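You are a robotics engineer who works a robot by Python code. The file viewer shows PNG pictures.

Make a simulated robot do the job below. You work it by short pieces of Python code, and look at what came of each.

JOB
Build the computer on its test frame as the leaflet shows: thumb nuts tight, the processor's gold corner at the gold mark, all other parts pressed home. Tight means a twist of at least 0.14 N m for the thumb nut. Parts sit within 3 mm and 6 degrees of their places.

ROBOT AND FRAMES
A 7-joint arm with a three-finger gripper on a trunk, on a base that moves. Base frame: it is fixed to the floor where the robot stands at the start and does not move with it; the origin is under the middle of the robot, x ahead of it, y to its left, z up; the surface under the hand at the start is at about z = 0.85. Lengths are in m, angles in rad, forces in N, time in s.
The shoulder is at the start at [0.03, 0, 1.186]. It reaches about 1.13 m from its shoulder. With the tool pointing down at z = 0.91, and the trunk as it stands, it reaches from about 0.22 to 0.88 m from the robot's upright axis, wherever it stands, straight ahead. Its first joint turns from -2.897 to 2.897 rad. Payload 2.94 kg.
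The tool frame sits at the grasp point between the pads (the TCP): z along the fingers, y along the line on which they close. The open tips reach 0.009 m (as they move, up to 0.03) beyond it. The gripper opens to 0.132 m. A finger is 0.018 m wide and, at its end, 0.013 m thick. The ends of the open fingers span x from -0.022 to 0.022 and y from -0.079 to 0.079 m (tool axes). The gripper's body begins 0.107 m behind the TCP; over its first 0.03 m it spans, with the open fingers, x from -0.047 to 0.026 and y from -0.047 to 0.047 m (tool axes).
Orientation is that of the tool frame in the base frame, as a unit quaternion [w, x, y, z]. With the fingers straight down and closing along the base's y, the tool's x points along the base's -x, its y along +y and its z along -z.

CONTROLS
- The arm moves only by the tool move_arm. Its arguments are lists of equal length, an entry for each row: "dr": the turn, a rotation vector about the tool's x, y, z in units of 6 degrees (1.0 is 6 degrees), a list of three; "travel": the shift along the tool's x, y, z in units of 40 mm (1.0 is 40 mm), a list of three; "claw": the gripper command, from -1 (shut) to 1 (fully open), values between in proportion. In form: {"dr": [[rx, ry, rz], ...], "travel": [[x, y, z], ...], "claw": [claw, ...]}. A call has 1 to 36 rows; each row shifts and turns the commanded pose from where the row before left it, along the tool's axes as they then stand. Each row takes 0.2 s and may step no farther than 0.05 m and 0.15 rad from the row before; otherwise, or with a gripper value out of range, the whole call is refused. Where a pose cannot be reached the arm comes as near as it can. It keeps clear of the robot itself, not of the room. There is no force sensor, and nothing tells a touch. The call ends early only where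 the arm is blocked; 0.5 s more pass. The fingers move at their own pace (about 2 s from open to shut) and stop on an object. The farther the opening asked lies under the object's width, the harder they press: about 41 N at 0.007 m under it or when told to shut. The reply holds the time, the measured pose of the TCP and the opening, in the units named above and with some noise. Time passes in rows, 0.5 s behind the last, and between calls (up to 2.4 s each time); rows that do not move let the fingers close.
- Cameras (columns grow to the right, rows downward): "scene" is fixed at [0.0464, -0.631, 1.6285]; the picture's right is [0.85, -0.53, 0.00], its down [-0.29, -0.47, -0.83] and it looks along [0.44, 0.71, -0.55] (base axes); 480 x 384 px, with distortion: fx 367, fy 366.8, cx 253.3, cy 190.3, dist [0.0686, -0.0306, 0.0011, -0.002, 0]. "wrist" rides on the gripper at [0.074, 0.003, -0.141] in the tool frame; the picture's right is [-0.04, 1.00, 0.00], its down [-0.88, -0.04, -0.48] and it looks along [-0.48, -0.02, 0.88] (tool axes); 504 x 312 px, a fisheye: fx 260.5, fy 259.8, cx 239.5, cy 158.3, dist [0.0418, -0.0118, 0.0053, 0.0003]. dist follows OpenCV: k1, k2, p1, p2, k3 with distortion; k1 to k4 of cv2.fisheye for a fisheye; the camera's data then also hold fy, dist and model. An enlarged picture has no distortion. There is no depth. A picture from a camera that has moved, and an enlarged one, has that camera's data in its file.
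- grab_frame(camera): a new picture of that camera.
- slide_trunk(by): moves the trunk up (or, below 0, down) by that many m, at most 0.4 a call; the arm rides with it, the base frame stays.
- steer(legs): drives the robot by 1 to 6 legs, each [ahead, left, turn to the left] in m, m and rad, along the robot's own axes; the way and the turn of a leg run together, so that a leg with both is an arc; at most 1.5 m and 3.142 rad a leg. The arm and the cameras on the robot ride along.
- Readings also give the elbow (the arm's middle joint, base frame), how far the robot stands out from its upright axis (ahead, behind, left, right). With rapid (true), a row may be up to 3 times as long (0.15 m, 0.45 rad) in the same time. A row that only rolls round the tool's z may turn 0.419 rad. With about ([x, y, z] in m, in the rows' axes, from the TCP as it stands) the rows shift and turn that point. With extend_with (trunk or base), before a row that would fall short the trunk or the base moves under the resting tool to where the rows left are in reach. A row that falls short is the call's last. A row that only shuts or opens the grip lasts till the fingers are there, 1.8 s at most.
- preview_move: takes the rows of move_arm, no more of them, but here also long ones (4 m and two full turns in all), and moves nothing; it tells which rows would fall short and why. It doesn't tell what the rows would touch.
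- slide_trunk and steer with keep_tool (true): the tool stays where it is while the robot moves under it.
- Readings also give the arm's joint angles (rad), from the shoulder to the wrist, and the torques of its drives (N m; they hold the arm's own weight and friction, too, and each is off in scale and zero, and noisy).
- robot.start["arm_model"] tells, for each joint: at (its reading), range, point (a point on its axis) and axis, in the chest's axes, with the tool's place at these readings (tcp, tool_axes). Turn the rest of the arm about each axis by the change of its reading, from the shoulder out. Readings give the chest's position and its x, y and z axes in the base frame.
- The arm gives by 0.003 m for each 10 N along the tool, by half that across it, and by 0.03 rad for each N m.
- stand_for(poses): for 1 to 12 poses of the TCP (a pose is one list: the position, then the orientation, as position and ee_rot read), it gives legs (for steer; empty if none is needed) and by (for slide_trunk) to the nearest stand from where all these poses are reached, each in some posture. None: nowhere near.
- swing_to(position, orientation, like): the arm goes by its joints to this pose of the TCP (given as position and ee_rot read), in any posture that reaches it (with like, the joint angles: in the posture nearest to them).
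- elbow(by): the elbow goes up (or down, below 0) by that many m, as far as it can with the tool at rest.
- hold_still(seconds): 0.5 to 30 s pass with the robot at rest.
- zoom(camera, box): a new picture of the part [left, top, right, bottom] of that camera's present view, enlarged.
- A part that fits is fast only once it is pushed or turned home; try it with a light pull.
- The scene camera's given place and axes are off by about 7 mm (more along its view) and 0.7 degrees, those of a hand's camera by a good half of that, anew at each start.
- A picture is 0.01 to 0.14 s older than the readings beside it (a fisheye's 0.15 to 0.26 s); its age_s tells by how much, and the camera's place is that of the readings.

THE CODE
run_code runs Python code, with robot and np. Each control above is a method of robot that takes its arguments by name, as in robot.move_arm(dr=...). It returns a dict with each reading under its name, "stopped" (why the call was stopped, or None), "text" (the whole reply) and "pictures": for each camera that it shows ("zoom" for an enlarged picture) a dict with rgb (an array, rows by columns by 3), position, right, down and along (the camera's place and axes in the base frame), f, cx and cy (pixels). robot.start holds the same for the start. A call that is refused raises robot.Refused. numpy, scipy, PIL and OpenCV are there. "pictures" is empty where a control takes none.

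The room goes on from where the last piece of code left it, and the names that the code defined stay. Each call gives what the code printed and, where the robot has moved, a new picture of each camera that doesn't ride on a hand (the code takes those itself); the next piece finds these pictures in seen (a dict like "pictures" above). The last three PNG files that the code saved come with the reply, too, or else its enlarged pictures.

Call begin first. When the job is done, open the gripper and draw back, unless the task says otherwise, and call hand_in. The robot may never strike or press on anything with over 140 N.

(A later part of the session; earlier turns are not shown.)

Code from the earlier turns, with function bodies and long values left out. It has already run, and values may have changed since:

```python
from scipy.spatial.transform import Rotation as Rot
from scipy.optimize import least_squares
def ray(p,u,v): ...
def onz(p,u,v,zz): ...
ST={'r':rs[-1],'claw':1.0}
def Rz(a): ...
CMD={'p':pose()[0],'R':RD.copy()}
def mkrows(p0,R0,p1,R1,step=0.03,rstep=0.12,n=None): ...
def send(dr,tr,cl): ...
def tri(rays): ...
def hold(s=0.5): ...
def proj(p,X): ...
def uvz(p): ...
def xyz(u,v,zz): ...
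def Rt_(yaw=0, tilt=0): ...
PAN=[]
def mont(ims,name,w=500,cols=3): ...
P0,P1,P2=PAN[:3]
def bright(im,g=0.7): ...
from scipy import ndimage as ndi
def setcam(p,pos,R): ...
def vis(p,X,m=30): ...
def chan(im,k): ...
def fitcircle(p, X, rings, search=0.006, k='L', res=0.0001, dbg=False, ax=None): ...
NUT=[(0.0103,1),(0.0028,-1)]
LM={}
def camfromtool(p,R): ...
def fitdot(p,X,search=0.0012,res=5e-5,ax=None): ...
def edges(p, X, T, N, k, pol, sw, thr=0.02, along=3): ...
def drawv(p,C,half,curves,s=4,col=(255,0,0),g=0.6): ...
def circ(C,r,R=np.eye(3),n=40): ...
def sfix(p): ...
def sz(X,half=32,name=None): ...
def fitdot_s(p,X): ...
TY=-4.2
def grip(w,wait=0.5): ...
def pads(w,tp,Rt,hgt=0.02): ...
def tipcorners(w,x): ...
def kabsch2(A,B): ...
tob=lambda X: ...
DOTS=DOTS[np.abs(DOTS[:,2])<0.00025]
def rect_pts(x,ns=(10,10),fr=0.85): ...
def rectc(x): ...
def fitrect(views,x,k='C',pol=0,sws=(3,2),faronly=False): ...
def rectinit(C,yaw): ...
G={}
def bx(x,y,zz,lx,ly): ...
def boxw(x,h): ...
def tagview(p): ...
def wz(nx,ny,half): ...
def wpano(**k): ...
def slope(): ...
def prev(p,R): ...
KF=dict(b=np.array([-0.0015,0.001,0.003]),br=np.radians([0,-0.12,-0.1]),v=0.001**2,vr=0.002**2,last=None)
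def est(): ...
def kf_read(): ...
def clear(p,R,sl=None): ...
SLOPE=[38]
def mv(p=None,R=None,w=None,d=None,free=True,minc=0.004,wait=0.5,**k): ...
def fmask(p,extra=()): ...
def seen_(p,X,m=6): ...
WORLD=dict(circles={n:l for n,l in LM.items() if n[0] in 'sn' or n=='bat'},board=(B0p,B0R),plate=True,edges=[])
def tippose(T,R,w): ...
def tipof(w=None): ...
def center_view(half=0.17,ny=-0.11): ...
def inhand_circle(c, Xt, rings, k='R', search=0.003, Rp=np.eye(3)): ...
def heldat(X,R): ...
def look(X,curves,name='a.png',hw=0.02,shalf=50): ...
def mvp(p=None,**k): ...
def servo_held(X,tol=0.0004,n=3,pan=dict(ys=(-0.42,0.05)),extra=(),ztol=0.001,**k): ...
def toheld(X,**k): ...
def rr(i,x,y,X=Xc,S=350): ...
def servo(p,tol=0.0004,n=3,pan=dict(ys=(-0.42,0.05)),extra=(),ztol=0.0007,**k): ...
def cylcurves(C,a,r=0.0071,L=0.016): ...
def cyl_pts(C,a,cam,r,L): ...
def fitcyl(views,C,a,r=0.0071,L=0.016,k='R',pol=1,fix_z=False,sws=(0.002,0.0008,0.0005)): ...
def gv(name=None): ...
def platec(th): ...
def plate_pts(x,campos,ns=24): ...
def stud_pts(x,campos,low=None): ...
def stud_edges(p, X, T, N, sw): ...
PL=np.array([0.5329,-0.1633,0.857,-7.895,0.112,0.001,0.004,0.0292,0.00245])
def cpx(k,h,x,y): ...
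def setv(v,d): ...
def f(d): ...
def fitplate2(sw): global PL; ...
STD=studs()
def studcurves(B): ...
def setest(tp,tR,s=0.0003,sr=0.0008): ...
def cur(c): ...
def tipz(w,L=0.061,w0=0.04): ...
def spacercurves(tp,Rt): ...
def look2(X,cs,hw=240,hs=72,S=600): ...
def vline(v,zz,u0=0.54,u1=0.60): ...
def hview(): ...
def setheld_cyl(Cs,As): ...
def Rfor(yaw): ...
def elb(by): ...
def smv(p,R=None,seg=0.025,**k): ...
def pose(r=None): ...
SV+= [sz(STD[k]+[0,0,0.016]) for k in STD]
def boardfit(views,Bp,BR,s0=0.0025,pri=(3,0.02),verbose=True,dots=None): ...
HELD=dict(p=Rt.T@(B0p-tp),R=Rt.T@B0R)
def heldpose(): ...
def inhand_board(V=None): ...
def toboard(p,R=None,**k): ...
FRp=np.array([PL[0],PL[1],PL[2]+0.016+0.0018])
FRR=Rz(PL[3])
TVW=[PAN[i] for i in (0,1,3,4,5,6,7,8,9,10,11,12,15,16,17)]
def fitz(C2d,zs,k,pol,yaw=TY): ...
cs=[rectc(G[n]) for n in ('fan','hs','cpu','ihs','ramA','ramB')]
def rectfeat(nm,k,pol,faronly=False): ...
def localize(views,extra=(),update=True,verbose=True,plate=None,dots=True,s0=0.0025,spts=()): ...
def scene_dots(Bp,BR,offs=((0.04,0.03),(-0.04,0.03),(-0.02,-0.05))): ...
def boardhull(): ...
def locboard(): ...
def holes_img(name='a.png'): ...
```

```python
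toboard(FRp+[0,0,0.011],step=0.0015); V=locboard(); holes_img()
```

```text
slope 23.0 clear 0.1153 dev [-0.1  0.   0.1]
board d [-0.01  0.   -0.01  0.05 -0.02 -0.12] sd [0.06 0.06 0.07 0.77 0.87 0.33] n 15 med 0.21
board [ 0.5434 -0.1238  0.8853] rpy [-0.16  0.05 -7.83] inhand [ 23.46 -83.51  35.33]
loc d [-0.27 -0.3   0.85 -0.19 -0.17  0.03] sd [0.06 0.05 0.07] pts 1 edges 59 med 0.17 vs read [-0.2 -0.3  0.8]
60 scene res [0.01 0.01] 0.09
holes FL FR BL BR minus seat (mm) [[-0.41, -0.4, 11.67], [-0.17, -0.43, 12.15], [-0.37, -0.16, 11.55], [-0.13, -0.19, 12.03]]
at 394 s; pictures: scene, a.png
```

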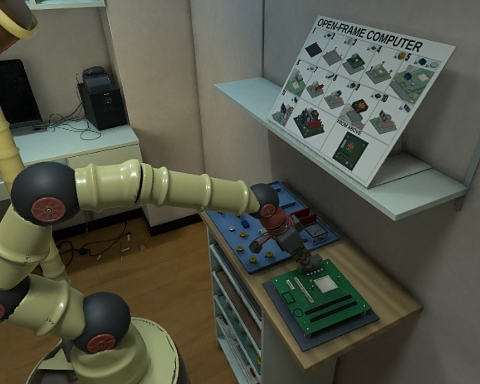

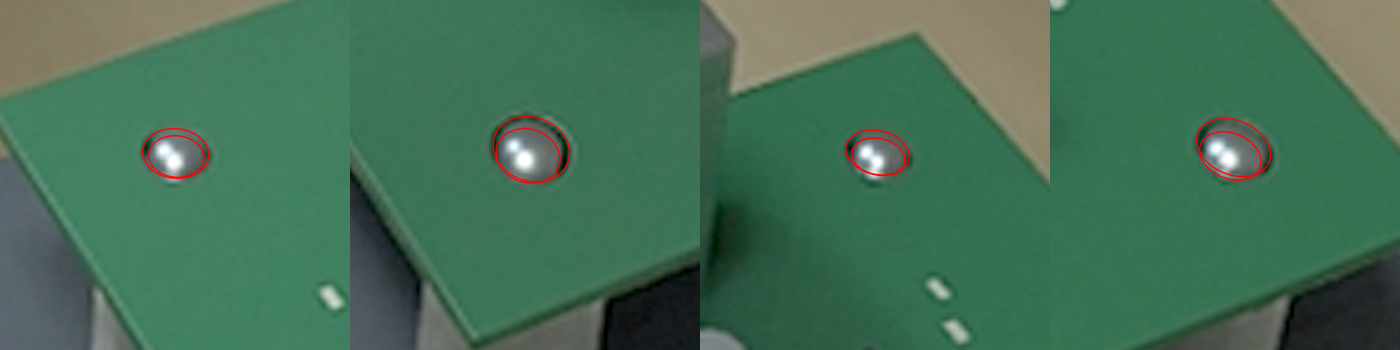

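```python
toboard(FRp+[0,0,0.005],step=0.002); V=locboard()
toboard(FRp+[0,0,-0.001],step=0.002,free=False); V=locboard(); holes_img(); print(ST['r']['joint torques'])
```

```text
slope 23.7 clear 0.1203 dev [-0.6 -0.8 -0.8]
board d [-0.01  0.01 -0.    0.1   0.03 -0.08] sd [0.06 0.06 0.07 0.77 0.87 0.33] n 15 med 0.23
board [ 0.5433 -0.1239  0.8792] rpy [-0.16  0.04 -7.83] inhand [ 23.47 -83.5   35.33]
loc d [-0.51  0.52  0.26 -0.56 -0.15 -0.19] sd [0.06 0.05 0.07] pts 1 edges 58 med 0.18 vs read [-0.   1.2  0.9]
66 scene res [0.03 0.04] 0.09
holes FL FR BL BR minus seat (mm) [[-0.72, 0.32, 4.97], [-0.52, 0.29, 5.5], [-0.69, 0.52, 4.88], [-0.49, 0.49, 5.41]]
slope 24.3 clear 0.1252 dev [1.5 0.8 0.2]
board d [ 0.01 -0.01 -0.03 -0.1  -0.03 -0.14] sd [0.05 0.05 0.06 0.73 0.77 0.33] n 16 med 0.26
board [ 0.5434 -0.1238  0.8733] rpy [-0.19  0.03 -7.84] inhand [ 23.47 -83.52  35.36]
loc d [ 0.7   0.09  2.19  1.73 -1.44 -0.92] sd [0.06 0.05 0.07] pts 1 edges 56 med 0.22 vs read [-0.8 -0.7  2. ]
69 scene res [0.   0.02] 0.11
holes FL FR BL BR minus seat (mm) [[0.68, 0.14, 0.82], [0.71, 0.14, 1.06], [0.69, 0.18, 0.93], [0.72, 0.17, 1.17]]
[-0.49, -10.83, -18.59, -10.37, 0.16, -0.31, -0.46]
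at 398 s; pictures: scene, a.png
```

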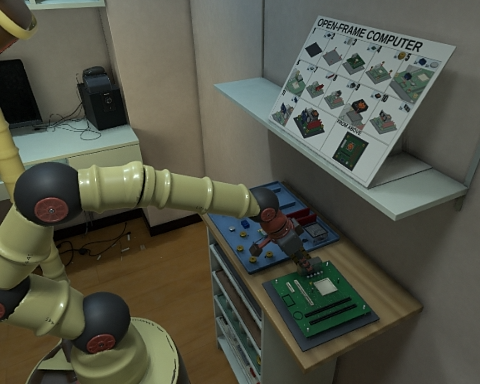

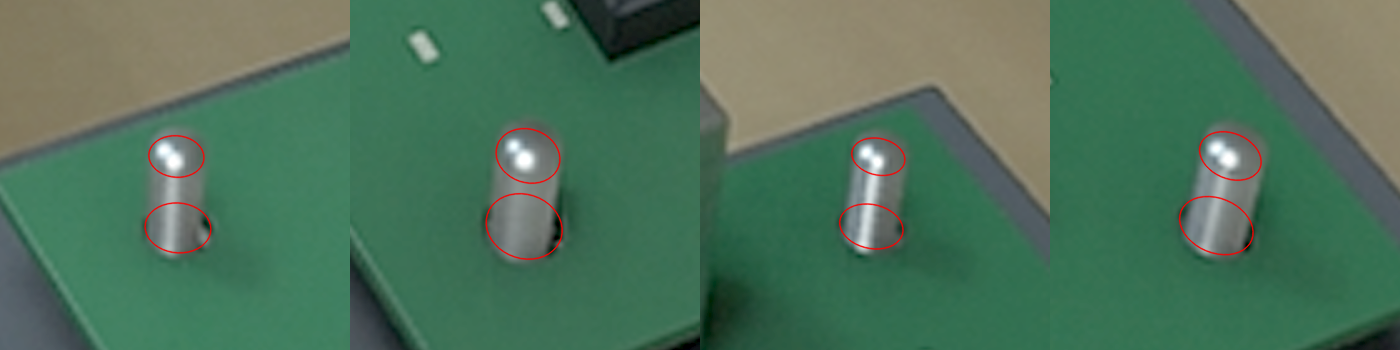

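```python
mvp(d=[0,0,0.001],free=False); print(grip(0.036,0.7)); KF['v']+=0.002**2
mvp(d=-est()[1][:,2]*0.06,step=0.012)
Bp,BR=FRp+[0,0,0.0006],FRR
smv(xyz(0.47,-0.09,0.99),Rt_(0,0),seg=0.1,w=0.125)
def slab(Bp,BR): tp,Rt=est(); return [(Bp+np.array([[a*0.096,b*0.096,h] for a in(-1,1) for b in(-1,1) for h in(-0.002,0.001)])@BR.T-tp)@Rt,(Bp+np.array([[a,b,h] for a in(-0.012,0.057) for b in(0.071,0.096) for h in(0,0.033)])@BR.T-tp)@Rt]
V=wpano(); WORLD['studs']=False; localize(V,slab(Bp,BR)); V['mask']=fmask(V)
ob,vs=scene_dots(Bp,BR)
for v in vs: v['scene']=True
Bp,BR=boardfit([V]+vs,Bp,BR); print((Bp-FRp)*1000,Rot.from_matrix(BR).as_euler('xyz',degrees=True))
Bp1,BR1=boardfit([V],Bp,BR); print((Bp1-FRp)*1000,Rot.from_matrix(BR1).as_euler('xyz',degrees=True))
mont([drawv(V,STD[k]+[0,0,0.024],50,[circ(STD[k]+[0,0,PL[7]],0.0025),circ(np.r_[STD[k][:2],Bp[2]],0.0025)],3.5) for k in STD],'a.png',w=350,cols=4)
mont([bright(V['rgb'])],'b.png',w=800,cols=1)
```

```text
0.0352
slope 14.3 clear 0.0646 dev [-0.  -0.4  0.4]
loc d [-0.23  0.31  0.02  0.78 -0.42 -1.66] sd [0.14 0.21 0.11] pts 1 edges 90 med 0.14 vs read [-0.2  0.4 -0. ]
board d [ 0.8   0.35  0.05 -0.16  0.16  0.43] sd [0.02 0.02 0.03 0.78 0.57 0.3 ] n 101 med 0.53
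[0.8032 0.3546 0.647 ] [-0.0105  0.0077 -7.8832]
board d [-0.15  0.03  0.03  0.24 -0.81 -0.28] sd [0.04 0.03 0.09 1.25 0.89 0.38] n 30 med 0.18
[0.6508 0.3817 0.6725] [ 0.0095 -0.0363 -7.8991]
at 404 s; pictures: scene, a.png, b.png
```

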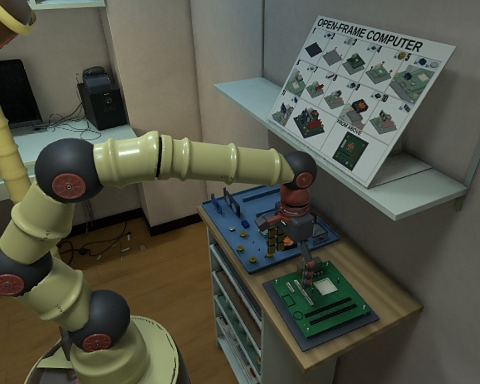

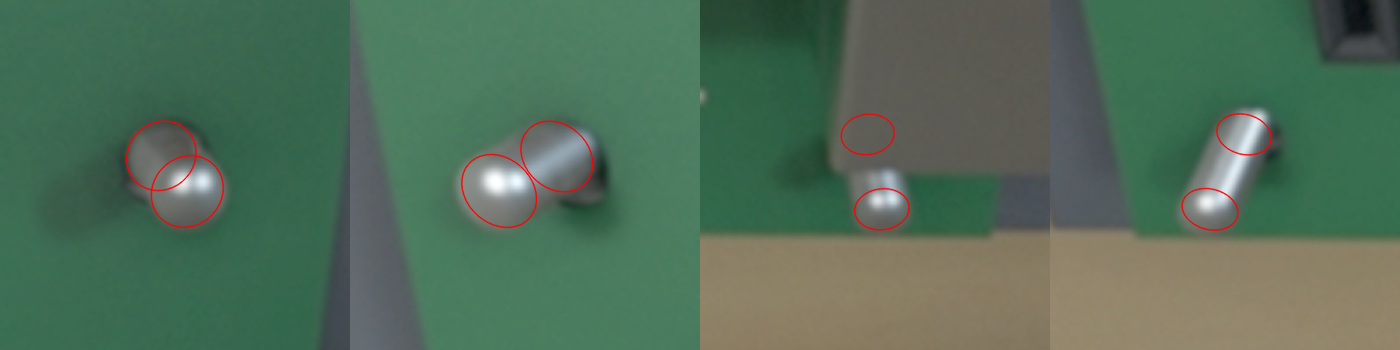

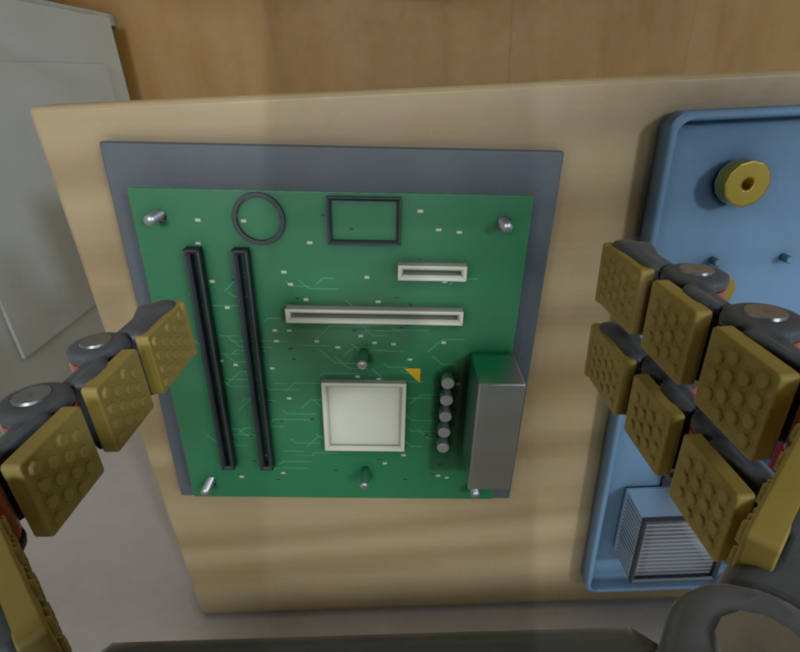

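```python
Bp=(Bp+Bp1)/2; BR=Rz(-7.89); WORLD['board']=(Bp,BR)
bw_=lambda x,y,zz=0: Bp+BR@np.array([x,y,zz])*1e-3
def uline(u,zz,v0=0.08,v1=0.2): return np.array([xyz(u,v0,zz),xyz(u,v1,zz)])
print([uvz(onz(P0,*a,0.8615)) for a in [(790,224),(790,238),(420,248),(420,263)]],[uvz(onz(P0,*a,0.8615)) for a in [(700,1133),(700,1124)]])
C0=(np.array(LM['bat']['X']))
for nm,C2d,zs,k,pol,yw in [('chs',[(1100,531),(1207,527),(1205,582),(1106,586)],np.arange(0.862,0.872,0.001),'Bn',1,TY)]:
    pass
q=sfix(SV[0])
for a,b in [((443,512),(151,50)),((455,569),(183,40)),((556,562),(159,22)),((550,505),(133,29))]:
    X,e=tri([ray(P1,*a),ray(q,*b)]); print(uvz(X),e)
def fingerpts(w,dx=0.0025):
    t=tipz(w); P=[]
    for s,xc in((-1,0),(1,0.013),(1,-0.013)):
        for (y0,y1,z0,z1,hx) in [(0,0.014,0.0008,-0.021,0.009),(0,0.0205,-0.021,-0.082,0.0105)]:
            xs=np.linspace(-hx,hx,9); ys=np.linspace(y0,y1,7); zs=np.linspace(z0,z1,int(abs(z1-z0)/dx)+1)
            g=np.array(np.meshgrid(xs,ys,zs,indexing='ij')); m=np.ones(g.shape[1:],bool); m[1:-1,1:-1,1:-1]=False; g=g[:,m].T
            P.append(np.stack([g[:,0]+xc,s*(w/2+g[:,1]),t+g[:,2]],1))
        for f_ in np.linspace(0,1,8):
            yc=(w/2+0.0125)*(1-f_)+0.0325*f_; zc=(t-0.073)*(1-f_)-0.104*f_
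            P.append(np.array([[xc+a,s*(yc+b),zc] for a in(-0.0105,0,0.0105) for b in(-0.012,0,0.008)]))
    P.append(np.array([[x,y,zz] for x in np.linspace(-0.047,0.026,6) for y in np.linspace(-0.047,0.047,7) for zz in(-0.107,-0.14)]))
    P.append(np.array([0.08,0.003,-0.15])+0.026*np.array([[1,0,0],[0,1,0],[0,-1,0],[0,0,1],[.7,0,.7],[-.7,0,.7],[0,.7,.7],[0,-.7,.7]]))
    return np.vstack(P)
_FP={}
def fpts(w):
    k=round(w,4)
    if k not in _FP: _FP[k]=fingerpts(w)
    return _FP[k]
OB={}
def obox(nm,c,yaw,size): OB[nm]=('b',np.array(c),Rz(yaw),np.array(size)/2)
def ocyl(nm,c,r,h): OB[nm]=('c',np.array(c),r,h/2)
def tbox(nm,u0,u1,v0,v1,z0,z1): obox(nm,xyz((u0+u1)/2,(v0+v1)/2,(z0+z1)/2),TY,(u1-u0,v1-v0,z1-z0))
def bbox(nm,x0,x1,y0,y1,z0,z1): obox(nm,bw_((x0+x1)/2,(y0+y1)/2,(z0+z1)/2),-7.89,np.array([x1-x0,y1-y0,z1-z0])*1e-3)
def sdist(o,P):
    if o[0]=='b': q=np.abs((P-o[1])@o[2])-o[3]
    else: d=P-o[1]; q=np.stack([np.hypot(d[:,0],d[:,1])-o[2],np.abs(d[:,2])-o[3]],1)
    return np.linalg.norm(np.maximum(q,0),axis=1)+np.minimum(q.max(1),0)
def coll(p,R,w,skip=(),top=3):
    P=p+fpts(w)@R.T; d=sorted((round(float(sdist(o,P).min())*1000,1),n) for n,o in OB.items() if n not in skip); return d[:top]
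tbox('table',0.407,0.78,-0.26,0.45,0.8,0.8492); tbox('trayfloor',0.425,0.752,0.0405,0.43,0.84,0.853)
tbox('rimR',0.425,0.752,0.0405,0.0457,0.85,0.8635); tbox('rimF',0.4205,0.4257,0.0405,0.43,0.85,0.8635); tbox('rimB',0.742,0.75,0.0405,0.43,0.85,0.8635)
obox('plate',[PL[0],PL[1],PL[2]-0.002],PL[3],(0.224,0.224,0.005))
bbox('board',-95,95,-95,95,-2,0); bbox('io',-11.5,56.5,72,95,0,32.3); bbox('caps',0.5,51.5,56.5,63.5,0,8); bbox('sock',6.5,53.5,-9.5,37.5,0,4.4)
bbox('slot1',-67.8,67.8,-48.8,-41.2,0,6); bbox('slot2',-67.8,67.8,-71.8,-64.2,0,6); bbox('pl',-37.9,-30.1,-25.5,65.5,0,6); bbox('ps',-61.9,-54.1,31.5,65.5,0,6)
bbox('chipf',-94.3,-70,-2.5,32.5,0,3); ocyl('ring',bw_(-82,-35,1.5),0.0125,0.003); ocyl('pinF',bw_(-11,14,8),0.0025,0.017); ocyl('pinB',bw_(71,14,8),0.0025,0.017)
for n in('nA','nB','nC','nD'): ocyl(n,LM[n]['X']-[0,0,0.007],0.0108,0.014)
ocyl('bat',LM['bat']['X']-[0,0,0.005],0.0102,0.011)
for n,h in(('fan',0.016),('hs',0.03),('cpu',0.009),('ihs',0.005),('ramA',0.037),('ramB',0.037)): x=G[n]; obox(n,x[:3]-[0,0,h/2],x[3],(2*x[4],2*x[5],h))
tbox('gpu',0.504,0.517,0.283,0.408,0.853,0.917); tbox('net',0.458,0.4705,0.33,0.408,0.853,0.904)
for i,a in enumerate([(580,527),(712,518),(846,510),(980,503)]):
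    X=onz(P0,*a,0.858); ocyl('tp%d'%i,X-[0,0,0.002],0.002,0.006); print(uvz(X))
mont([drawv(P0,xyz(0.44,0.12,0.86),130,[uline(0.4205,0.8615),uline(0.4257,0.8615)],2),drawv(PAN[8],xyz(0.44,0.12,0.86),130,[uline(0.4205,0.8615),uline(0.4257,0.8615)],2),drawv(q,LM['nA']['X'],45,[circ(LM['nA']['X']-[0,0,h],r) for h,r in((0,0.0107),(0.010,0.0107),(0.014,0.006))],520/90)],'a.png',w=520)
```

```text
[array([0.4227, 0.1455, 0.8615]), array([0.4259, 0.1453, 0.8615]), array([0.4225, 0.0537, 0.8615]), array([0.4259, 0.053 , 0.8615])] [array([0.7561, 0.0933, 0.8615]), array([0.7507, 0.0938, 0.8615])]
[0.5032 0.2333 0.8727] [0.17, 0.17]
[0.5217 0.2328 0.8724] [1.37, 1.37]
[0.5223 0.2611 0.8662] [0.06, 0.06]
[0.5056 0.262  0.8663] [0.63, 0.63]
[0.4983 0.0819 0.858 ]
[0.4979 0.1198 0.858 ]
[0.4979 0.158  0.858 ]
[0.4982 0.1959 0.858 ]
at 404 s; pictures: a.png
```

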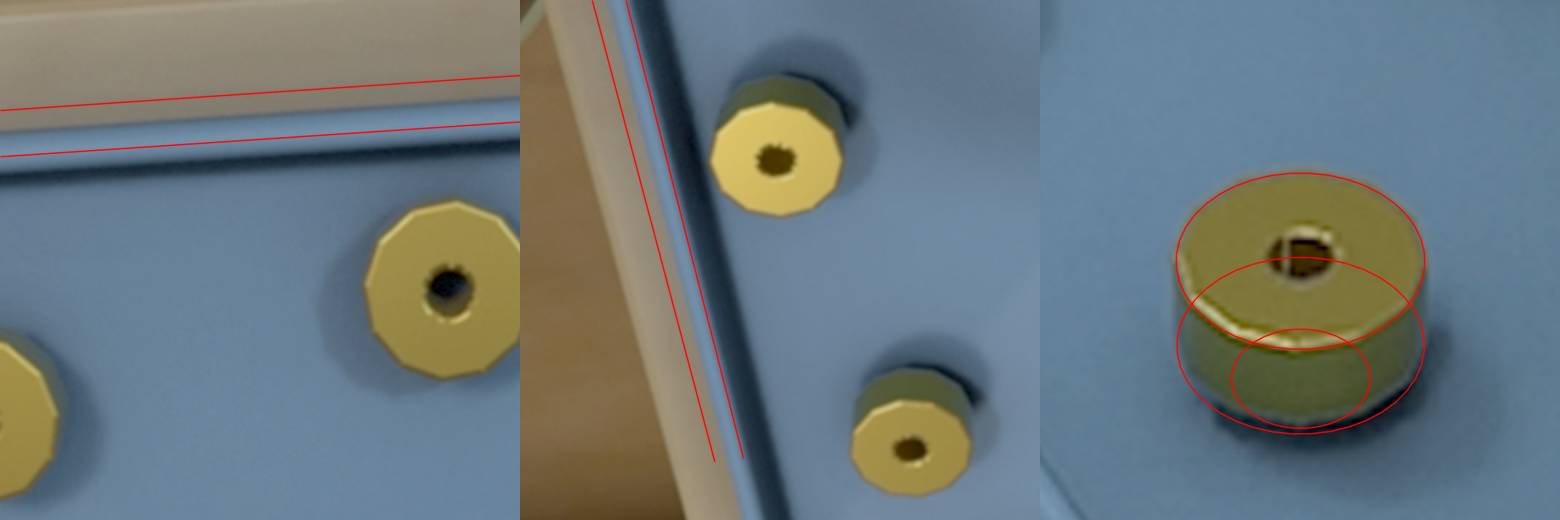

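```python
tbox('rimF',0.4222,0.427,0.0405,0.43,0.85,0.8635); tbox('rimB',0.750,0.756,0.0405,0.43,0.85,0.8635); tbox('chs',0.502,0.523,0.231,0.263,0.853,0.868)
def nutpose(top,yaw,tilt,depth,w=0.02):
    R=Rt_(yaw,tilt); T=np.array(top)-[0,0,depth]+(Rz(TY+yaw)@np.array([1,0,0]))*np.tan(np.radians(tilt))*depth*0.5
    return tippose(T,R,w),R
SLOPE[0]=18
for n in ('nA','nB','nC','nD'):
    for tilt,depth in((0,0.008),(20,0.0045),(-20,0.0045)):
        out=[]
        for yaw in range(-180,180,30):
            p,R=nutpose(LM[n]['X'],yaw,tilt,depth); c=coll(p,R,0.028,skip=(n,))[0][0]
            if c>0.5 and clear(p+[0,0,0.01],R)>0.006: out.append((yaw,c))
        print(n,tilt,out)
for k in STD:
    top=np.r_[STD[k][:2],Bp[2]+0.014]
    for tilt,depth in([(0,0.0055)] if k[0]=='F' else [(t,d) for t in(20,24,28,-20,-24,-28) for d in (0.0035,0.005)]):
        out=[]
        for yaw in range(-180,180,10):
            p,R=nutpose(top,yaw,tilt,depth); c=min(coll(p,R,0.027)[0][0],coll(p,R,0.02)[0][0])
            if c>0.8 and clear(p+[0,0,0.004],R)>0.005: out.append(yaw)
        print(k,tilt,depth,out)
```

```text
nA 0 [(-180, 4.3), (-150, 0.8), (-90, 1.2), (-30, 4.3), (0, 4.3), (90, 1.2)]
nA 20 []
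nA -20 []
nB 0 []
nB 20 []
nB -20 []
nC 0 [(-180, 4.1), (-150, 0.9), (-30, 4.1), (0, 3.2), (30, 1.9), (120, 1.2), (150, 4.1)]
nC 20 []
nC -20 []
nD 0 [(-180, 4.2), (-60, 2.3), (-30, 4.2), (0, 4.2), (30, 3.0)]
nD 20 []
nD -20 []
FL 0 0.0055 [-180, -170, -160, -150, -140, -130, -120, -110, -100, -90, -80, -70, -60, -50, -40, -30, -20, -10, 0, 10, 20, 30, 40, 50, 60, 70, 80, 90, 100, 110, 120, 130, 140, 150, 160, 170]
FR 0 0.0055 [-180, -170, -160, -150, -140, -130, -120, -110, -100, -90, -80, -70, -60, -50, -40, -30, -20, -10, 0, 10, 20, 30, 40, 50, 60, 70, 80, 90, 100, 110, 120, 130, 140, 150, 160, 170]
BL 20 0.0035 [-20]
BL 20 0.005 [-20]
BL 24 0.0035 [-20]
BL 24 0.005 []
BL 28 0.0035 []
BL 28 0.005 []
BL -20 0.0035 [-180, -170]
BL -20 0.005 []
BL -24 0.0035 []
BL -24 0.005 []
BL -28 0.0035 []
BL -28 0.005 []
BR 20 0.0035 [-40]
BR 20 0.005 []
BR 24 0.0035 []
BR 24 0.005 []
BR 28 0.0035 []
BR 28 0.005 []
BR -20 0.0035 [-180, -170, 140, 150, 160, 170]
BR -20 0.005 [-170]
BR -24 0.0035 [-170]
BR -24 0.005 [-170]
BR -28 0.0035 [-170, -120, -110]
BR -28 0.005 [-110]
at 404 s; pictures: none, as the robot has not moved
```

```python
def slabx(): return slab(Bp,BR)
def nutcurves(top,R=np.eye(3)): return [circ(top,0.0106,R),circ(top,0.003,R),circ(top-R[:,2]*0.009,0.0106,R)]
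def pick_nut(n,yaw=0,tilt=0,depth=0.008,xoff=0.0,wopen=0.028,ask=0.012):
    top=LM[n]['X']; p,R=nutpose(top,yaw,tilt,depth); p=p-Rz(TY+yaw)@np.array([-1.,0,0])*xoff
    print('coll',coll(p,R,wopen,skip=(n,)))
    smv(p+[0,0,0.055],R,seg=0.12,w=wopen); V=servo(est()[0],n=1,extra=slabx())
    smv(p+[0,0,depth+0.008],step=0.012,seg=0.1); V=servo(p+[0,0,depth+0.008],n=1,extra=slabx())
    mvp(p,step=0.005); V=servo(p,n=2,tol=0.0007,ztol=0.002,extra=slabx())
    tp,Rt=est(); HELD.update(p=Rt.T@(top-tp),R=Rt.T@Rz(0)); c0=cur(center_view()); im0=drawv(c0,top,150,nutcurves(top),1.3)
    print('grip',grip(ask,1.2)); del WORLD['circles'][n]; del OB[n]
    mvp(d=[0,0,0.004],step=0.002); mvp(d=[0,0,0.012],step=0.006); print(ST['r']['opening'])
    im1=nut_inhand(); mont([im0,im1],'a.png',w=390,cols=2)
def nut_inhand():
    c=cur(center_view()); top,Rn=heldpose()
    o=fitcircle(c,top,NUT,0.002,'R',ax=(Rn[:,0],Rn[:,1])); tp,Rt=est(); d=Rt.T@(o['X']-top); print('nut shift',(d*1000).round(2),o['r'],round(o['q'],2)); HELD['p']=HELD['p']+d
    top,Rn=heldpose(); print('held',(HELD['p']*1000).round(2)); return drawv(c,top,150,nutcurves(top,Rn),1.3)
HELD={}
pick_nut('nA')
```

```text
coll [(4.3, 'trayfloor'), (7.2, 'rimF'), (8.1, 'rimR')]
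slope 20.5 clear 0.0801 dev [0.9 0.1 0.5]
loc d [-0.13  0.35  0.34 -0.41  0.12  2.45] sd [0.12 0.13 0.17] pts 5 edges 22 med 0.23 vs read [-0.3  0.3  0.2]
   err [ 0.13 -0.35 -0.34]
slope 25.3 clear 0.0842 dev [0.2 1.6 0.4]
loc d [ 0.25  0.42  0.09 -0.52  0.19  0.69] sd [0.11 0.1  0.16] pts 4 edges 16 med 0.28 vs read [ 0.1 -0.5 -0.1]
   err [-0.33 -1.1  -0.25]
loc d [-0.24 -0.64  0.86 -0.35  0.07  0.57] sd [0.1  0.08 0.14] pts 4 edges 15 med 0.22 vs read [0.9 0.2 0.9]
   err [ 0.56  0.87 -0.85]
loc d [ 0.04  0.35 -0.2  -0.17  0.12  0.43] sd [0.09 0.08 0.14] pts 4 edges 14 med 0.12 vs read [1.2 0.5 1.5]
   err [ 0.17 -0.2   0.25]
grip 0.0204
0.0204
nut shift [ 0.43  1.11 -0.  ] [0.0106 0.003 ] 0.61
held [ 0.24  0.94 21.63]
at 417 s; pictures: scene, a.png
```

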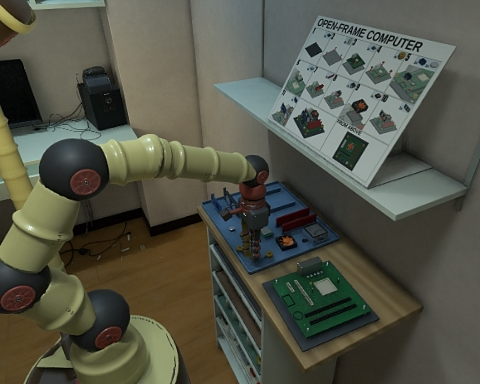

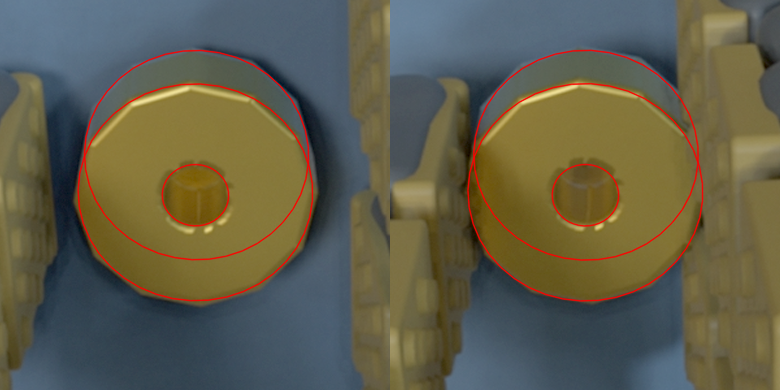

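```python
ZTIP=PL[2]+PL[7]+0.0025; print(ZTIP)
def over(k,h): return np.r_[STD[k][:2],Bp[2]+0.014+h]   # nut top with its underside h above the board
k='FL'; HT=ZTIP-Bp[2]; print(HT)
mvp(d=[0,0,0.04],step=0.015)
smv(heldat(over(k,HT+0.012),est()[1]),seg=0.15); V=servo(est()[0],n=1,extra=slabx())
toheld(over(k,HT+0.0015),step=0.005); V=servo_held(over(k,HT+0.0015),extra=slabx())
def nutlook(k,hw=200,hs=60): 
    top,Rn=heldpose(); return look2(over(k,0.002),[circ(STD[k]+[0,0,PL[7]],0.0025),circ(np.r_[STD[k][:2],Bp[2]],0.0025)]+nutcurves(top,Rn)+[circ(top-Rn[:,2]*0.014,0.006,Rn)],hw,hs)
c,ps=nutlook(k); print(ST['r']['joint torques'],ST['r']['joint angles'])
```

```text
0.8875251083219438
0.01251594917946297
slope 21.8 clear 0.0703 dev [-0.9  0.9 -1.2]
loc d [-0.11 -0.17  0.4   0.34 -0.37  0.13] sd [0.14 0.22 0.37] pts 1 edges 39 med 0.18 vs read [ 0.1 -0.3  0.6]
   err [ 0.11  0.17 -0.4 ]
loc d [ 0.11 -0.62  0.25  0.26 -0.44 -0.11] sd [0.13 0.22 0.34] pts 1 edges 37 med 0.2 vs read [ 0.1  0.3 -0. ]
   err [-0.14  0.96 -0.34]
loc d [ 0.    0.18  0.11  0.31 -0.31  0.08] sd [0.13 0.21 0.34] pts 1 edges 37 med 0.19 vs read [-0.8  0.6  0.8]
   err [-0.22  0.07  0.02]
[0.02, -14.74, -19.61, -10.39, 0.11, 0.86, -0.35] [0.169, -0.476, 0.974, 1.473, 0.0, 1.169, -0.101]
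at 423 s; pictures: scene, a.png
```

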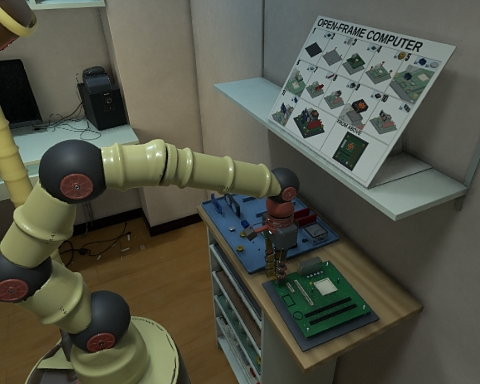

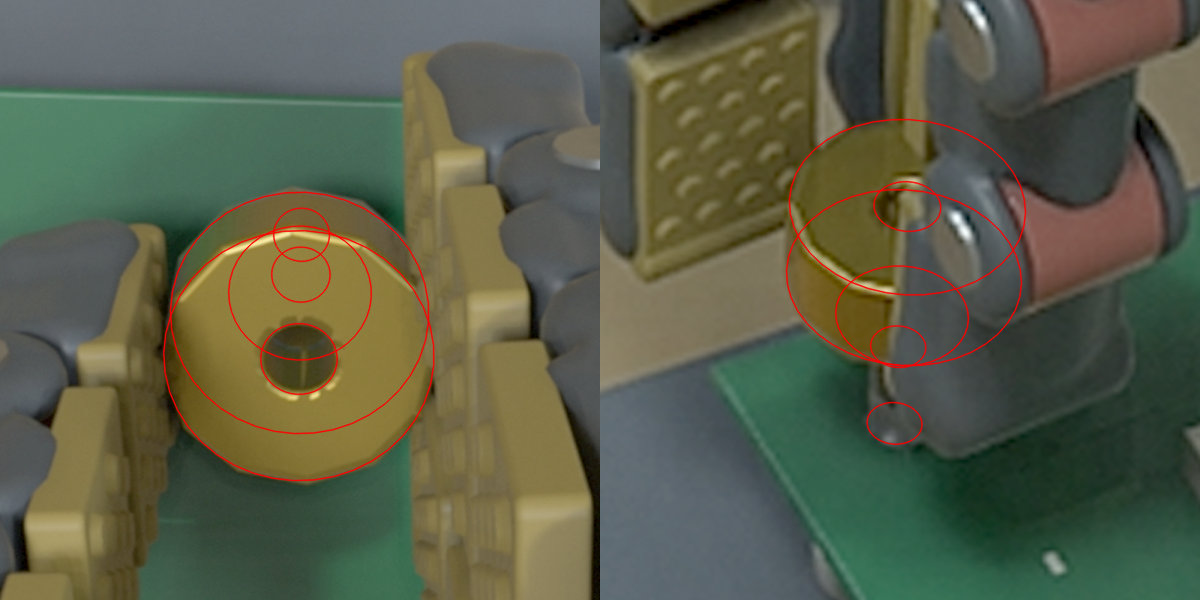

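```python
def bxr(x,y,zz,lx,ly): return np.array([*bw_(x,y,zz),-7.89,lx/2000,ly/2000])
def setboardfeats():
    G.update(Bboard=bxr(0,0,-0.2,189.9,189.9),Bsock=bxr(30,14,4.2,47.03,47.03),Bpl=bxr(-34,20,5.8,7.7,90.95),Bps=bxr(-57.95,48.5,5.7,7.68,34),Bs1=bxr(-0.1,-45.05,5.9,135.45,7.35),Bs2=bxr(-0.1,-68.08,5.95,135.4,7.45),Bchip=bxr(-82.27,15.04,2.44,23.98,34.8))
setboardfeats()
WORLD['edges']+=[rectfeat('Bboard','Gn',1,True),rectfeat('Bsock','R',1,True),rectfeat('Bpl','R',1,True),rectfeat('Bps','R',1,True),rectfeat('Bs1','g',-1,True),rectfeat('Bs2','g',-1,True),rectfeat('Bchip','g',-1,True)]
def slabx(nut=True):
    tp,Rt=est(); H=[(Bp+np.array([[a,b,h] for a in(-0.012,0.057) for b in(0.071,0.096) for h in(0,0.033)])@BR.T-tp)@Rt]
    if nut and 'p' in HELD: H.append(HELD['p']+np.array([[a*0.012,b*0.012,h] for a in(-1,1) for b in(-1,1) for h in(0,-0.014)])@HELD['R'].T)
    return H
_pp=plate_pts
def plate_pts(x,campos,ns=24):
    X,T,N=_pp(x,campos,ns)
    if WORLD['board'] is not None:
        s=(Bp[2]-X[:,2])/(campos[2]-X[:,2]); Y=(X+(campos-X)*s[:,None]-Bp)@BR; m=np.abs(Y[:,:2]).max(1)>0.099
        m&=~((np.sum((campos-X)*N,1)>0)&((campos[2]-X[:,2])<np.sum((campos-X)*N,1)*1.2))
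        return X[m],T[m],N[m]
    return X,T,N
def torq(n=4):
    return np.mean([hold(0.5)['joint torques'] for i in range(n)],0)
def hnow(k): return (heldpose()[0]-over(k,0))*1000
V=servo_held(over(k,HT+0.0015),extra=slabx(),n=1); print(torq().round(2))
for h in (HT-0.001,HT-0.003,HT-0.005):
    toheld(over(k,h),step=0.001,free=False); V=servo_held(over(k,h),extra=slabx(),n=1); print(hnow(k).round(2),torq().round(2))
    if hnow(k)[2]-h*1000>1.0: break
c,ps=nutlook(k)
```

```text
loc d [ 0.06  0.16  0.06 -0.72 -0.05 -0.68] sd [0.07 0.07 0.1 ] pts 15 edges 71 med 0.21 vs read [-0.7  0.8  0.9]
   err [-0.27 -0.07 -0.03]
[ -0.12 -14.6  -19.25 -10.56   0.14   0.8   -0.37]
loc d [ 0.75 -0.32  0.05 -0.17 -0.07 -0.01] sd [0.06 0.06 0.1 ] pts 15 edges 70 med 0.21 vs read [-0.7 -0.   0.4]
   err [-0.75  0.32 -0.05]
[ 0.75 -0.32 11.57] [ -0.32 -14.97 -19.26 -10.44   0.18   0.76  -0.36]
loc d [-0.29  0.13  0.04 -0.15  0.07 -0.11] sd [0.06 0.06 0.1 ] pts 15 edges 68 med 0.19 vs read [ 0.1 -0.3  1.1]
   err [ 0.29 -0.13 -0.04]
[-0.29  0.13  9.55] [ -0.02 -14.59 -19.28 -10.46   0.16   0.8   -0.36]
loc d [-0.28 -0.12 -0.61  0.02  0.04  0.  ] sd [0.06 0.06 0.1 ] pts 15 edges 65 med 0.23 vs read [-0.7 -0.8  0.9]
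   err [0.29 0.12 0.61]
[-0.29 -0.12  6.91] [ -0.02 -14.68 -19.4  -10.48   0.2    0.82  -0.37]
at 435 s; pictures: scene, a.png
```

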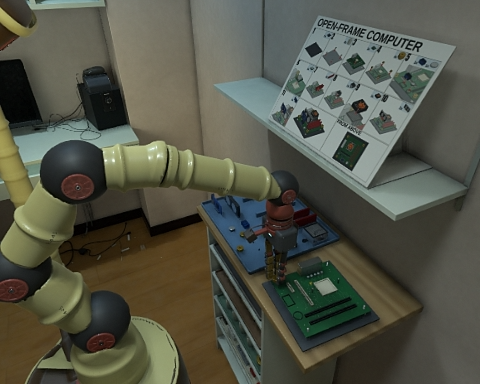

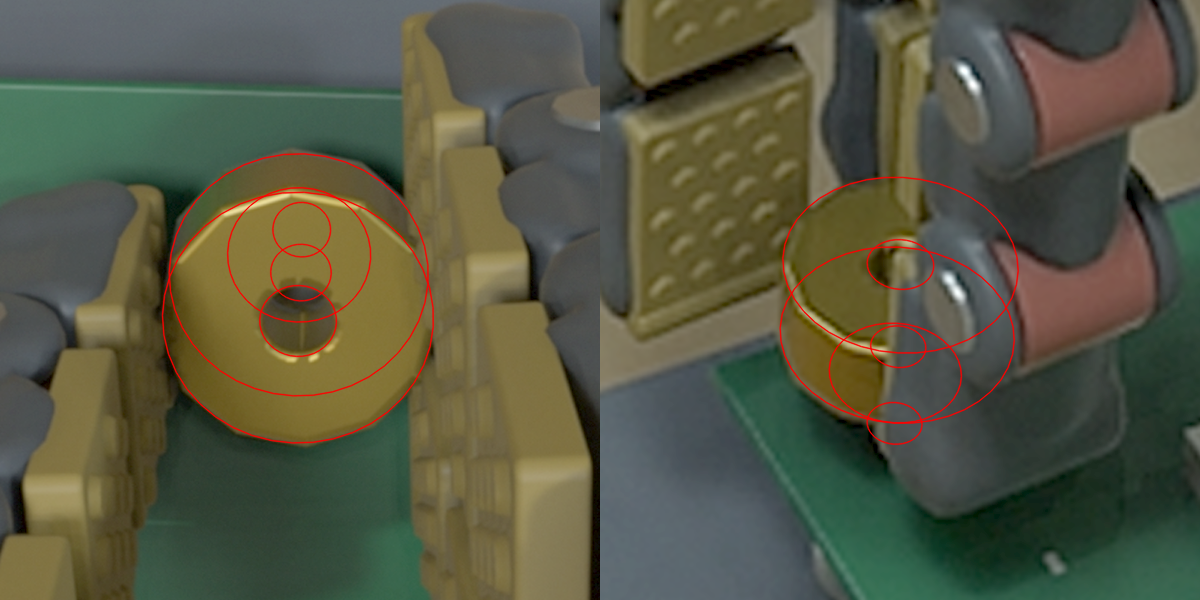

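```python
for h in (0.0055,0.004,0.0025,0.001,-0.0005):
    toheld(over(k,h),step=0.001,free=False); V=servo_held(over(k,h),extra=slabx(),n=1,verbose=False); print(hnow(k).round(2),torq(3).round(2))
    if hnow(k)[2]-h*1000>0.8: break
c,ps=nutlook(k)
```

```text
err [-0.11 -0.57  0.07]
[0.11 0.57 5.43] [ -0.04 -14.73 -19.47 -10.37   0.18   0.84  -0.34]
   err [ 0.31  0.17 -0.45]
[-0.31 -0.17  4.45] [  0.05 -14.65 -19.07 -10.43   0.04   0.97  -0.35]
   err [ 0.01 -0.03 -0.24]
[-0.01  0.03  2.74] [  0.04 -14.23 -19.42 -10.93  -0.1    0.12  -0.35]
   err [-0.02 -0.01 -1.73]
[0.02 0.01 2.73] [  0.31 -13.48 -17.99 -10.32  -0.02  -0.07  -0.41]
at 447 s; pictures: scene, a.png
```

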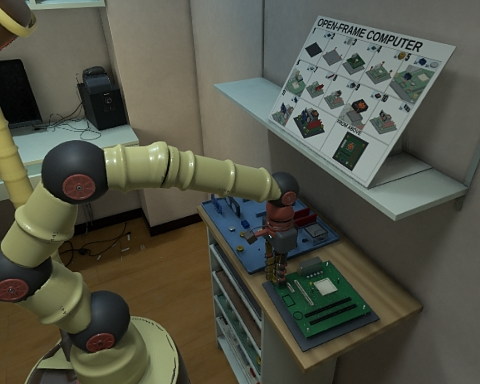

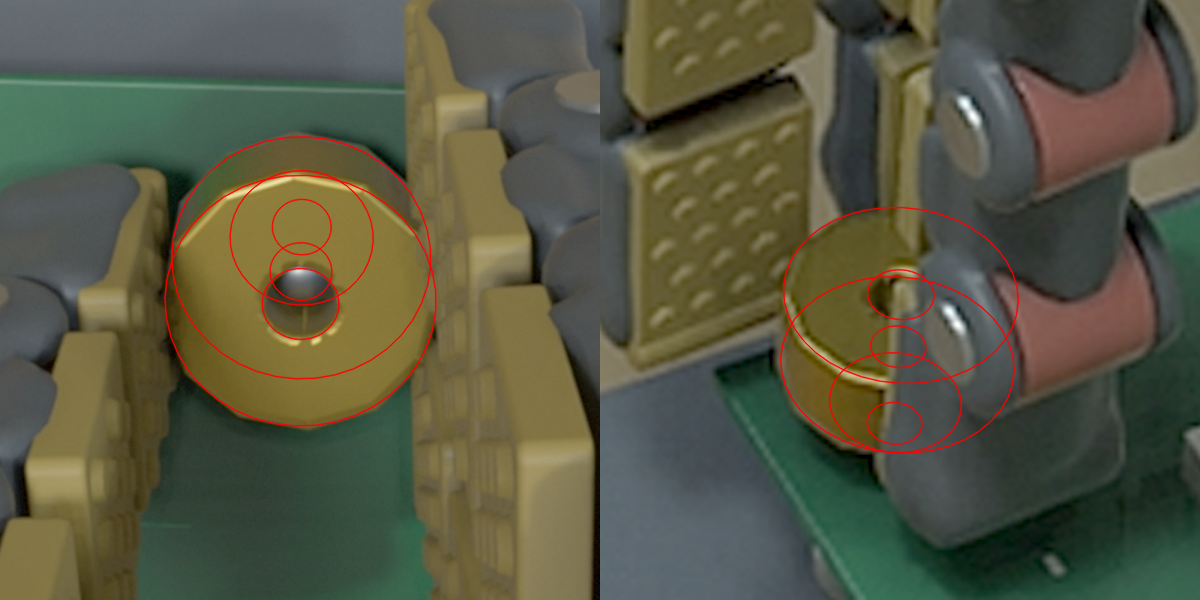

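```python
def path(poses,wait=0.5):
    dr=[];tr=[];p0,R0=CMD['p'],CMD['R']; Rb=Rot.from_rotvec(-KF['br']).as_matrix()
    for p,R in poses:
        if clear(p,R)<0.004: raise Exception('shelf %.4f'%clear(p,R))
        p1,R1=p-KF['b'],Rb@R; a,b=mkrows(p0,R0,p1,R1,0.03,0.14); dr+=a;tr+=b;p0,R0=p1,R1
    r=send(dr,tr,[ST['claw']]*len(dr)); CMD['p'],CMD['R']=p0,R0
    if r['stopped']: print(r['text']); raise Exception('stopped')
    if wait: hold(wait)
def turn(axis,dyaw,dz=0,per=7,wait=0.5):
    p,R=est(); n=int(np.ceil(abs(dyaw)/per)); a=np.array([axis[0],axis[1],0])
    path([(a+Rz(dyaw*i/n)@(p-a)+[0,0,dz*i/n],Rz(dyaw*i/n)@R) for i in range(1,n+1)],wait)
def yawof(R=None):
    R=est()[1] if R is None else R; y=R[:,1]; return (np.degrees(np.arctan2(y[1],y[0]))-90-TY+180)%360-180
def twist(r=None): return (r or ST['r'])['joint torques'][6]
for i in range(7):
    turn(STD[k],-20); tq=torq(3); print(round(yawof(),1),round(yawof(pose()[1]),1),tq.round(2),ST['r']['joint angles'][6],(pose()[0]-est()[0]).round(4),ST['r']['opening'])
    if abs(tq[6]+0.36)>0.9: break
KF['v']+=0.001**2; KF['vr']+=0.003**2
V=servo_held(over(k,0.002),extra=slabx(),n=1); print(hnow(k).round(2)); c,ps=nutlook(k)
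```

```text
-19.8 -19.7 [  0.13 -13.2  -17.86  -9.86   0.01   0.08  -0.38] 0.244 [-0.0005  0.     -0.0003] 0.0201
-39.8 -39.8 [ -0.14 -12.52 -16.05  -8.07   0.2    0.83  -0.36] 0.597 [ 0.0002 -0.0002 -0.0021] 0.0201
-59.8 -59.7 [ -0.61 -13.16 -17.93 -10.26   0.59  -0.22  -0.4 ] 0.946 [ 0.0003 -0.0003 -0.0021] 0.0201
-79.8 -79.6 [ -0.75 -13.24 -17.98 -10.6    0.54  -0.3   -0.38] 1.293 [ 0.0003 -0.0002 -0.0022] 0.0201
-99.8 -100.0 [  0.12 -13.25 -17.96 -10.28   0.01   0.11  -0.34] 1.644 [ 0.0006 -0.0004 -0.0013] 0.0201
-119.8 -119.9 [ -0.02 -13.46 -17.74  -9.67  -0.06   0.06  -0.36] 1.991 [ 0.0007 -0.0005 -0.0014] 0.0201
-139.8 -139.7 [  0.37 -13.24 -17.59  -9.98  -0.06   0.05  -0.34] 2.34 [-0.0003 -0.0005 -0.0007] 0.0201
loc d [ 0.15  0.04 -0.4  -2.26  0.37 -0.27] sd [0.08 0.06 0.18] pts 16 edges 61 med 0.26 vs read [0.4 0.5 0.3]
   err [-0.13  0.03 -0.33]
[ 0.13 -0.03  2.33]
at 468 s; pictures: scene, a.png
```

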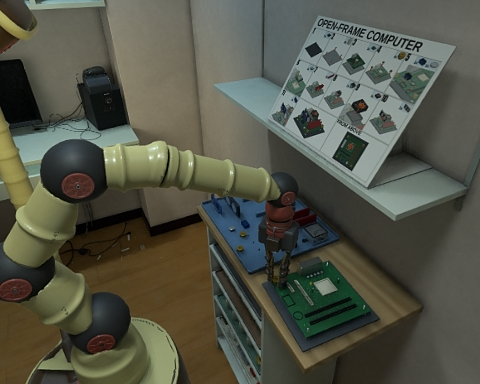

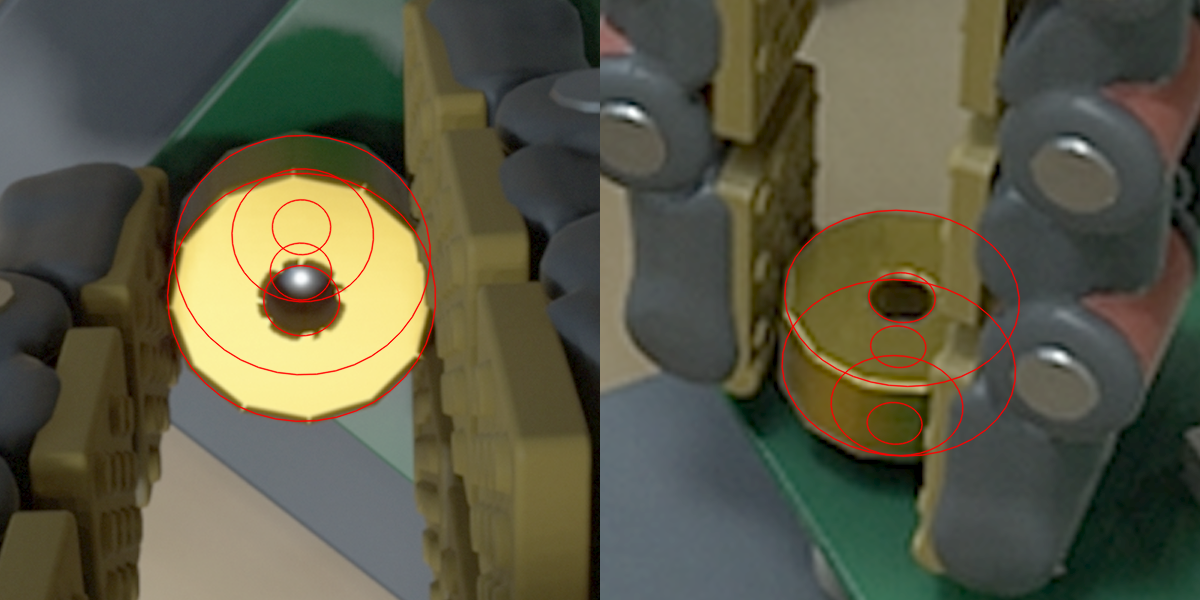

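```python
LOG={}
def vpose(k,yaw,tiph=0.0083):
    R=Rt_(yaw); return np.r_[STD[k][:2],Bp[2]+tiph]-R@np.array([0.0,0.0009,tipz(0.02)]),R
def nuth(k):
    # height of the nut on its stud from the wrist picture
    tp,Rt=est(); cp,cR=camfromtool(tp,Rt); n=cR.T@(over(k,0.001)-cp); c=cur(wz(n[0]/n[2],n[1]/n[2],0.17))
    o=fitcircle(c,over(k,0.001),NUT,0.002,'R'); o_,d=ray(c,*o['uv']); a=STD[k][:2]-o_[:2]; s=(a@d[:2])/(d[:2]@d[:2]); X=o_+d*s
    return (X[2]-over(k,0)[2])*1000,c
def run_down(k,yend=-168,step=10,thr=0.1,base=-0.36):
    while yawof()-step>yend-0.5:
        turn(STD[k],-step,wait=0,per=5); t=twist()-base; LOG.setdefault(k,[]).append((step,round(t,2)))
        if abs(t)>thr:
            t=torq(3)[6]-base
            if abs(t)>thr*0.8: print('torque',round(t,2),'at yaw',round(yawof(),1)); return True
    return False
def regrip(k,yaw=158,ask=0.015):
    grip(0.028,0.3); HELD.clear(); KF['v']+=0.001**2
    p,R=vpose(k,yawof()); mvp(p+[0,0,0.002]); turn(STD[k],yaw-yawof(),per=8); KF['v']+=0.001**2; KF['vr']+=0.003**2; kf_read()
    p,R=vpose(k,yawof()); V=servo(p+[0,0,0.002],n=1,extra=slabx(),verbose=False); mvp(p); V=servo(p,n=2,tol=0.0005,extra=slabx(),verbose=False)
    h,c=nuth(k); print('h',round(h,2),'grip',grip(ask,0.6),'tq',torq(2)[6].round(2),'yaw',round(yawof(),1)); return c
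LOG['FL']=[(140,0)]
print(run_down(k)); c=regrip(k); print(run_down(k)); print(sum(a for a,_ in LOG[k]),[t for _,t in LOG[k]])
mont([bright(c['rgb'])],'a.png',w=400,cols=1)
```

```text
False
Traceback (most recent call last):
  File "code90", line 22, in <module>
    print(run_down(k)); c=regrip(k); print(run_down(k)); print(sum(a for a,_ in LOG[k]),[t for _,t in LOG[k]])
                          ~~~~~~^^^
  File "code90", line 17, in regrip
    grip(0.028,0.3); HELD.clear(); KF['v']+=0.001**2
    ~~~~^^^^^^^^^^^
  File "code25", line 5, in grip
    if wait: hold(wait)
             ~~~~^^^^^^
  File "code8", line 14, in hold
    ST['r']=robot.hold_still(seconds=s); return ST['r']
            ~~~~~~~~~~~~~~~~^^^^^^^^^^^
Refused: 0.3 is not a number from 0.5 to 30
at 470 s; pictures: scene
```

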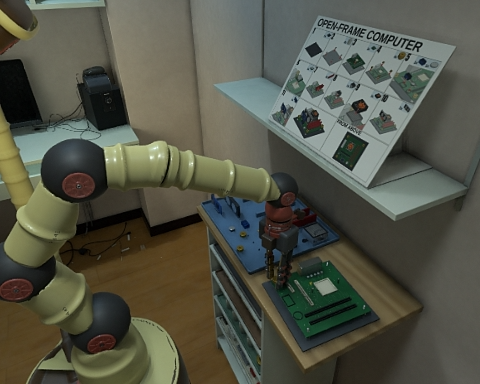

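```python
def hold(s=0.5):
    ST['r']=robot.hold_still(seconds=max(s,0.5)); return ST['r']
hold(); KF['v']+=0.002**2; kf_read()
c=regrip(k); print(run_down(k)); print(sum(a for a,_ in LOG[k]),[t for _,t in LOG[k]])
mont([bright(c['rgb'])],'a.png',w=400,cols=1)
```

```text
err [-0.82 -1.57 -0.77]
   err [-0.15  0.51 -0.34]
   err [-0.25 -0.5   0.09]
h 1.94 grip 0.0205 tq -0.34 yaw 157.8
False
480 [0, -0.01, -0.06, -0.02, -0.06, 0.02, -0.03, 0.0, 0.07, 0.07, 0.02, 0.05, -0.01, 0.05, 0.02, 0.07, 0.0, -0.09, -0.07, -0.06, -0.03, 0.01, -0.08, 0.03, 0.01, -0.03, 0.05, -0.13, -0.03, -0.03, 0.06, 0.0, 0.11, 0.03, 0.09]
at 512 s; pictures: scene, a.png
```

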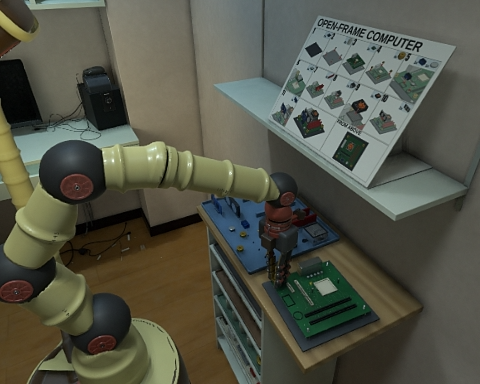

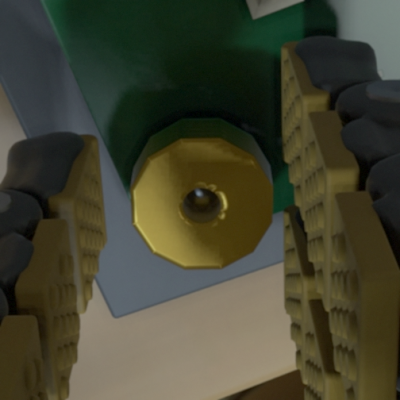

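```python
n0=len(LOG[k]); c=regrip(k); done=run_down(k,thr=0.13); print(done,sum(a for a,_ in LOG[k]),[t for _,t in LOG[k][n0:]])
mont([bright(c['rgb'])],'a.png',w=300,cols=1)
```

```text
err [1.65 0.16 0.27]
   err [-0.69  0.    0.41]
   err [ 0.01 -0.23 -0.36]
h 1.2 grip 0.0205 tq -0.32 yaw 158.4
False 800 [0.03, -0.11, -0.04, -0.01, 0.05, 0.02, -0.04, -0.04, -0.12, 0.05, -0.03, -0.02, 0.04, 0.03, 0.03, 0.02, -0.11, 0.01, 0.09, 0.01, 0.05, -0.04, -0.05, -0.02, -0.03, -0.03, -0.03, -0.03, -0.03, -0.02, -0.06, 0.0]
at 553 s; pictures: scene, a.png
```

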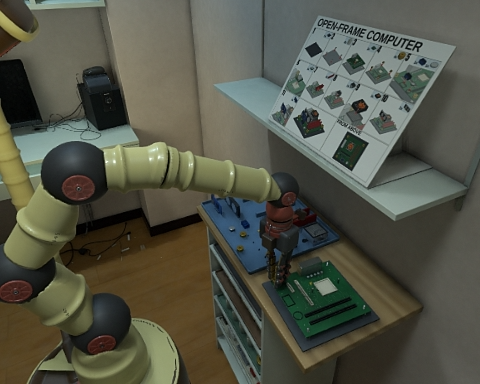

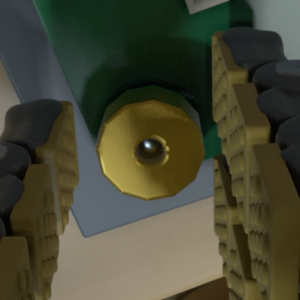

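```python
n0=len(LOG[k]); c=regrip(k); done=run_down(k,thr=0.13); print(done,sum(a for a,_ in LOG[k]),[t for _,t in LOG[k][n0:]])
mont([bright(c['rgb'])],'a.png',w=300,cols=1)
```

```text
err [ 0.32  0.51 -0.46]
   err [-0.41 -0.16  0.84]
   err [-0.01 -0.3   0.25]
h 0.5 grip 0.0203 tq -0.46 yaw 157.8
False 1120 [0.04, -0.01, 0.03, 0.06, 0.01, -0.05, -0.05, -0.01, -0.03, -0.03, -0.01, -0.03, -0.04, -0.01, 0.08, -0.03, -0.03, 0.04, -0.04, -0.06, 0.03, -0.06, 0.02, 0.03, 0.01, -0.07, -0.07, -0.06, -0.02, 0.0, 0.03, -0.05]
at 593 s; pictures: scene, a.png
```

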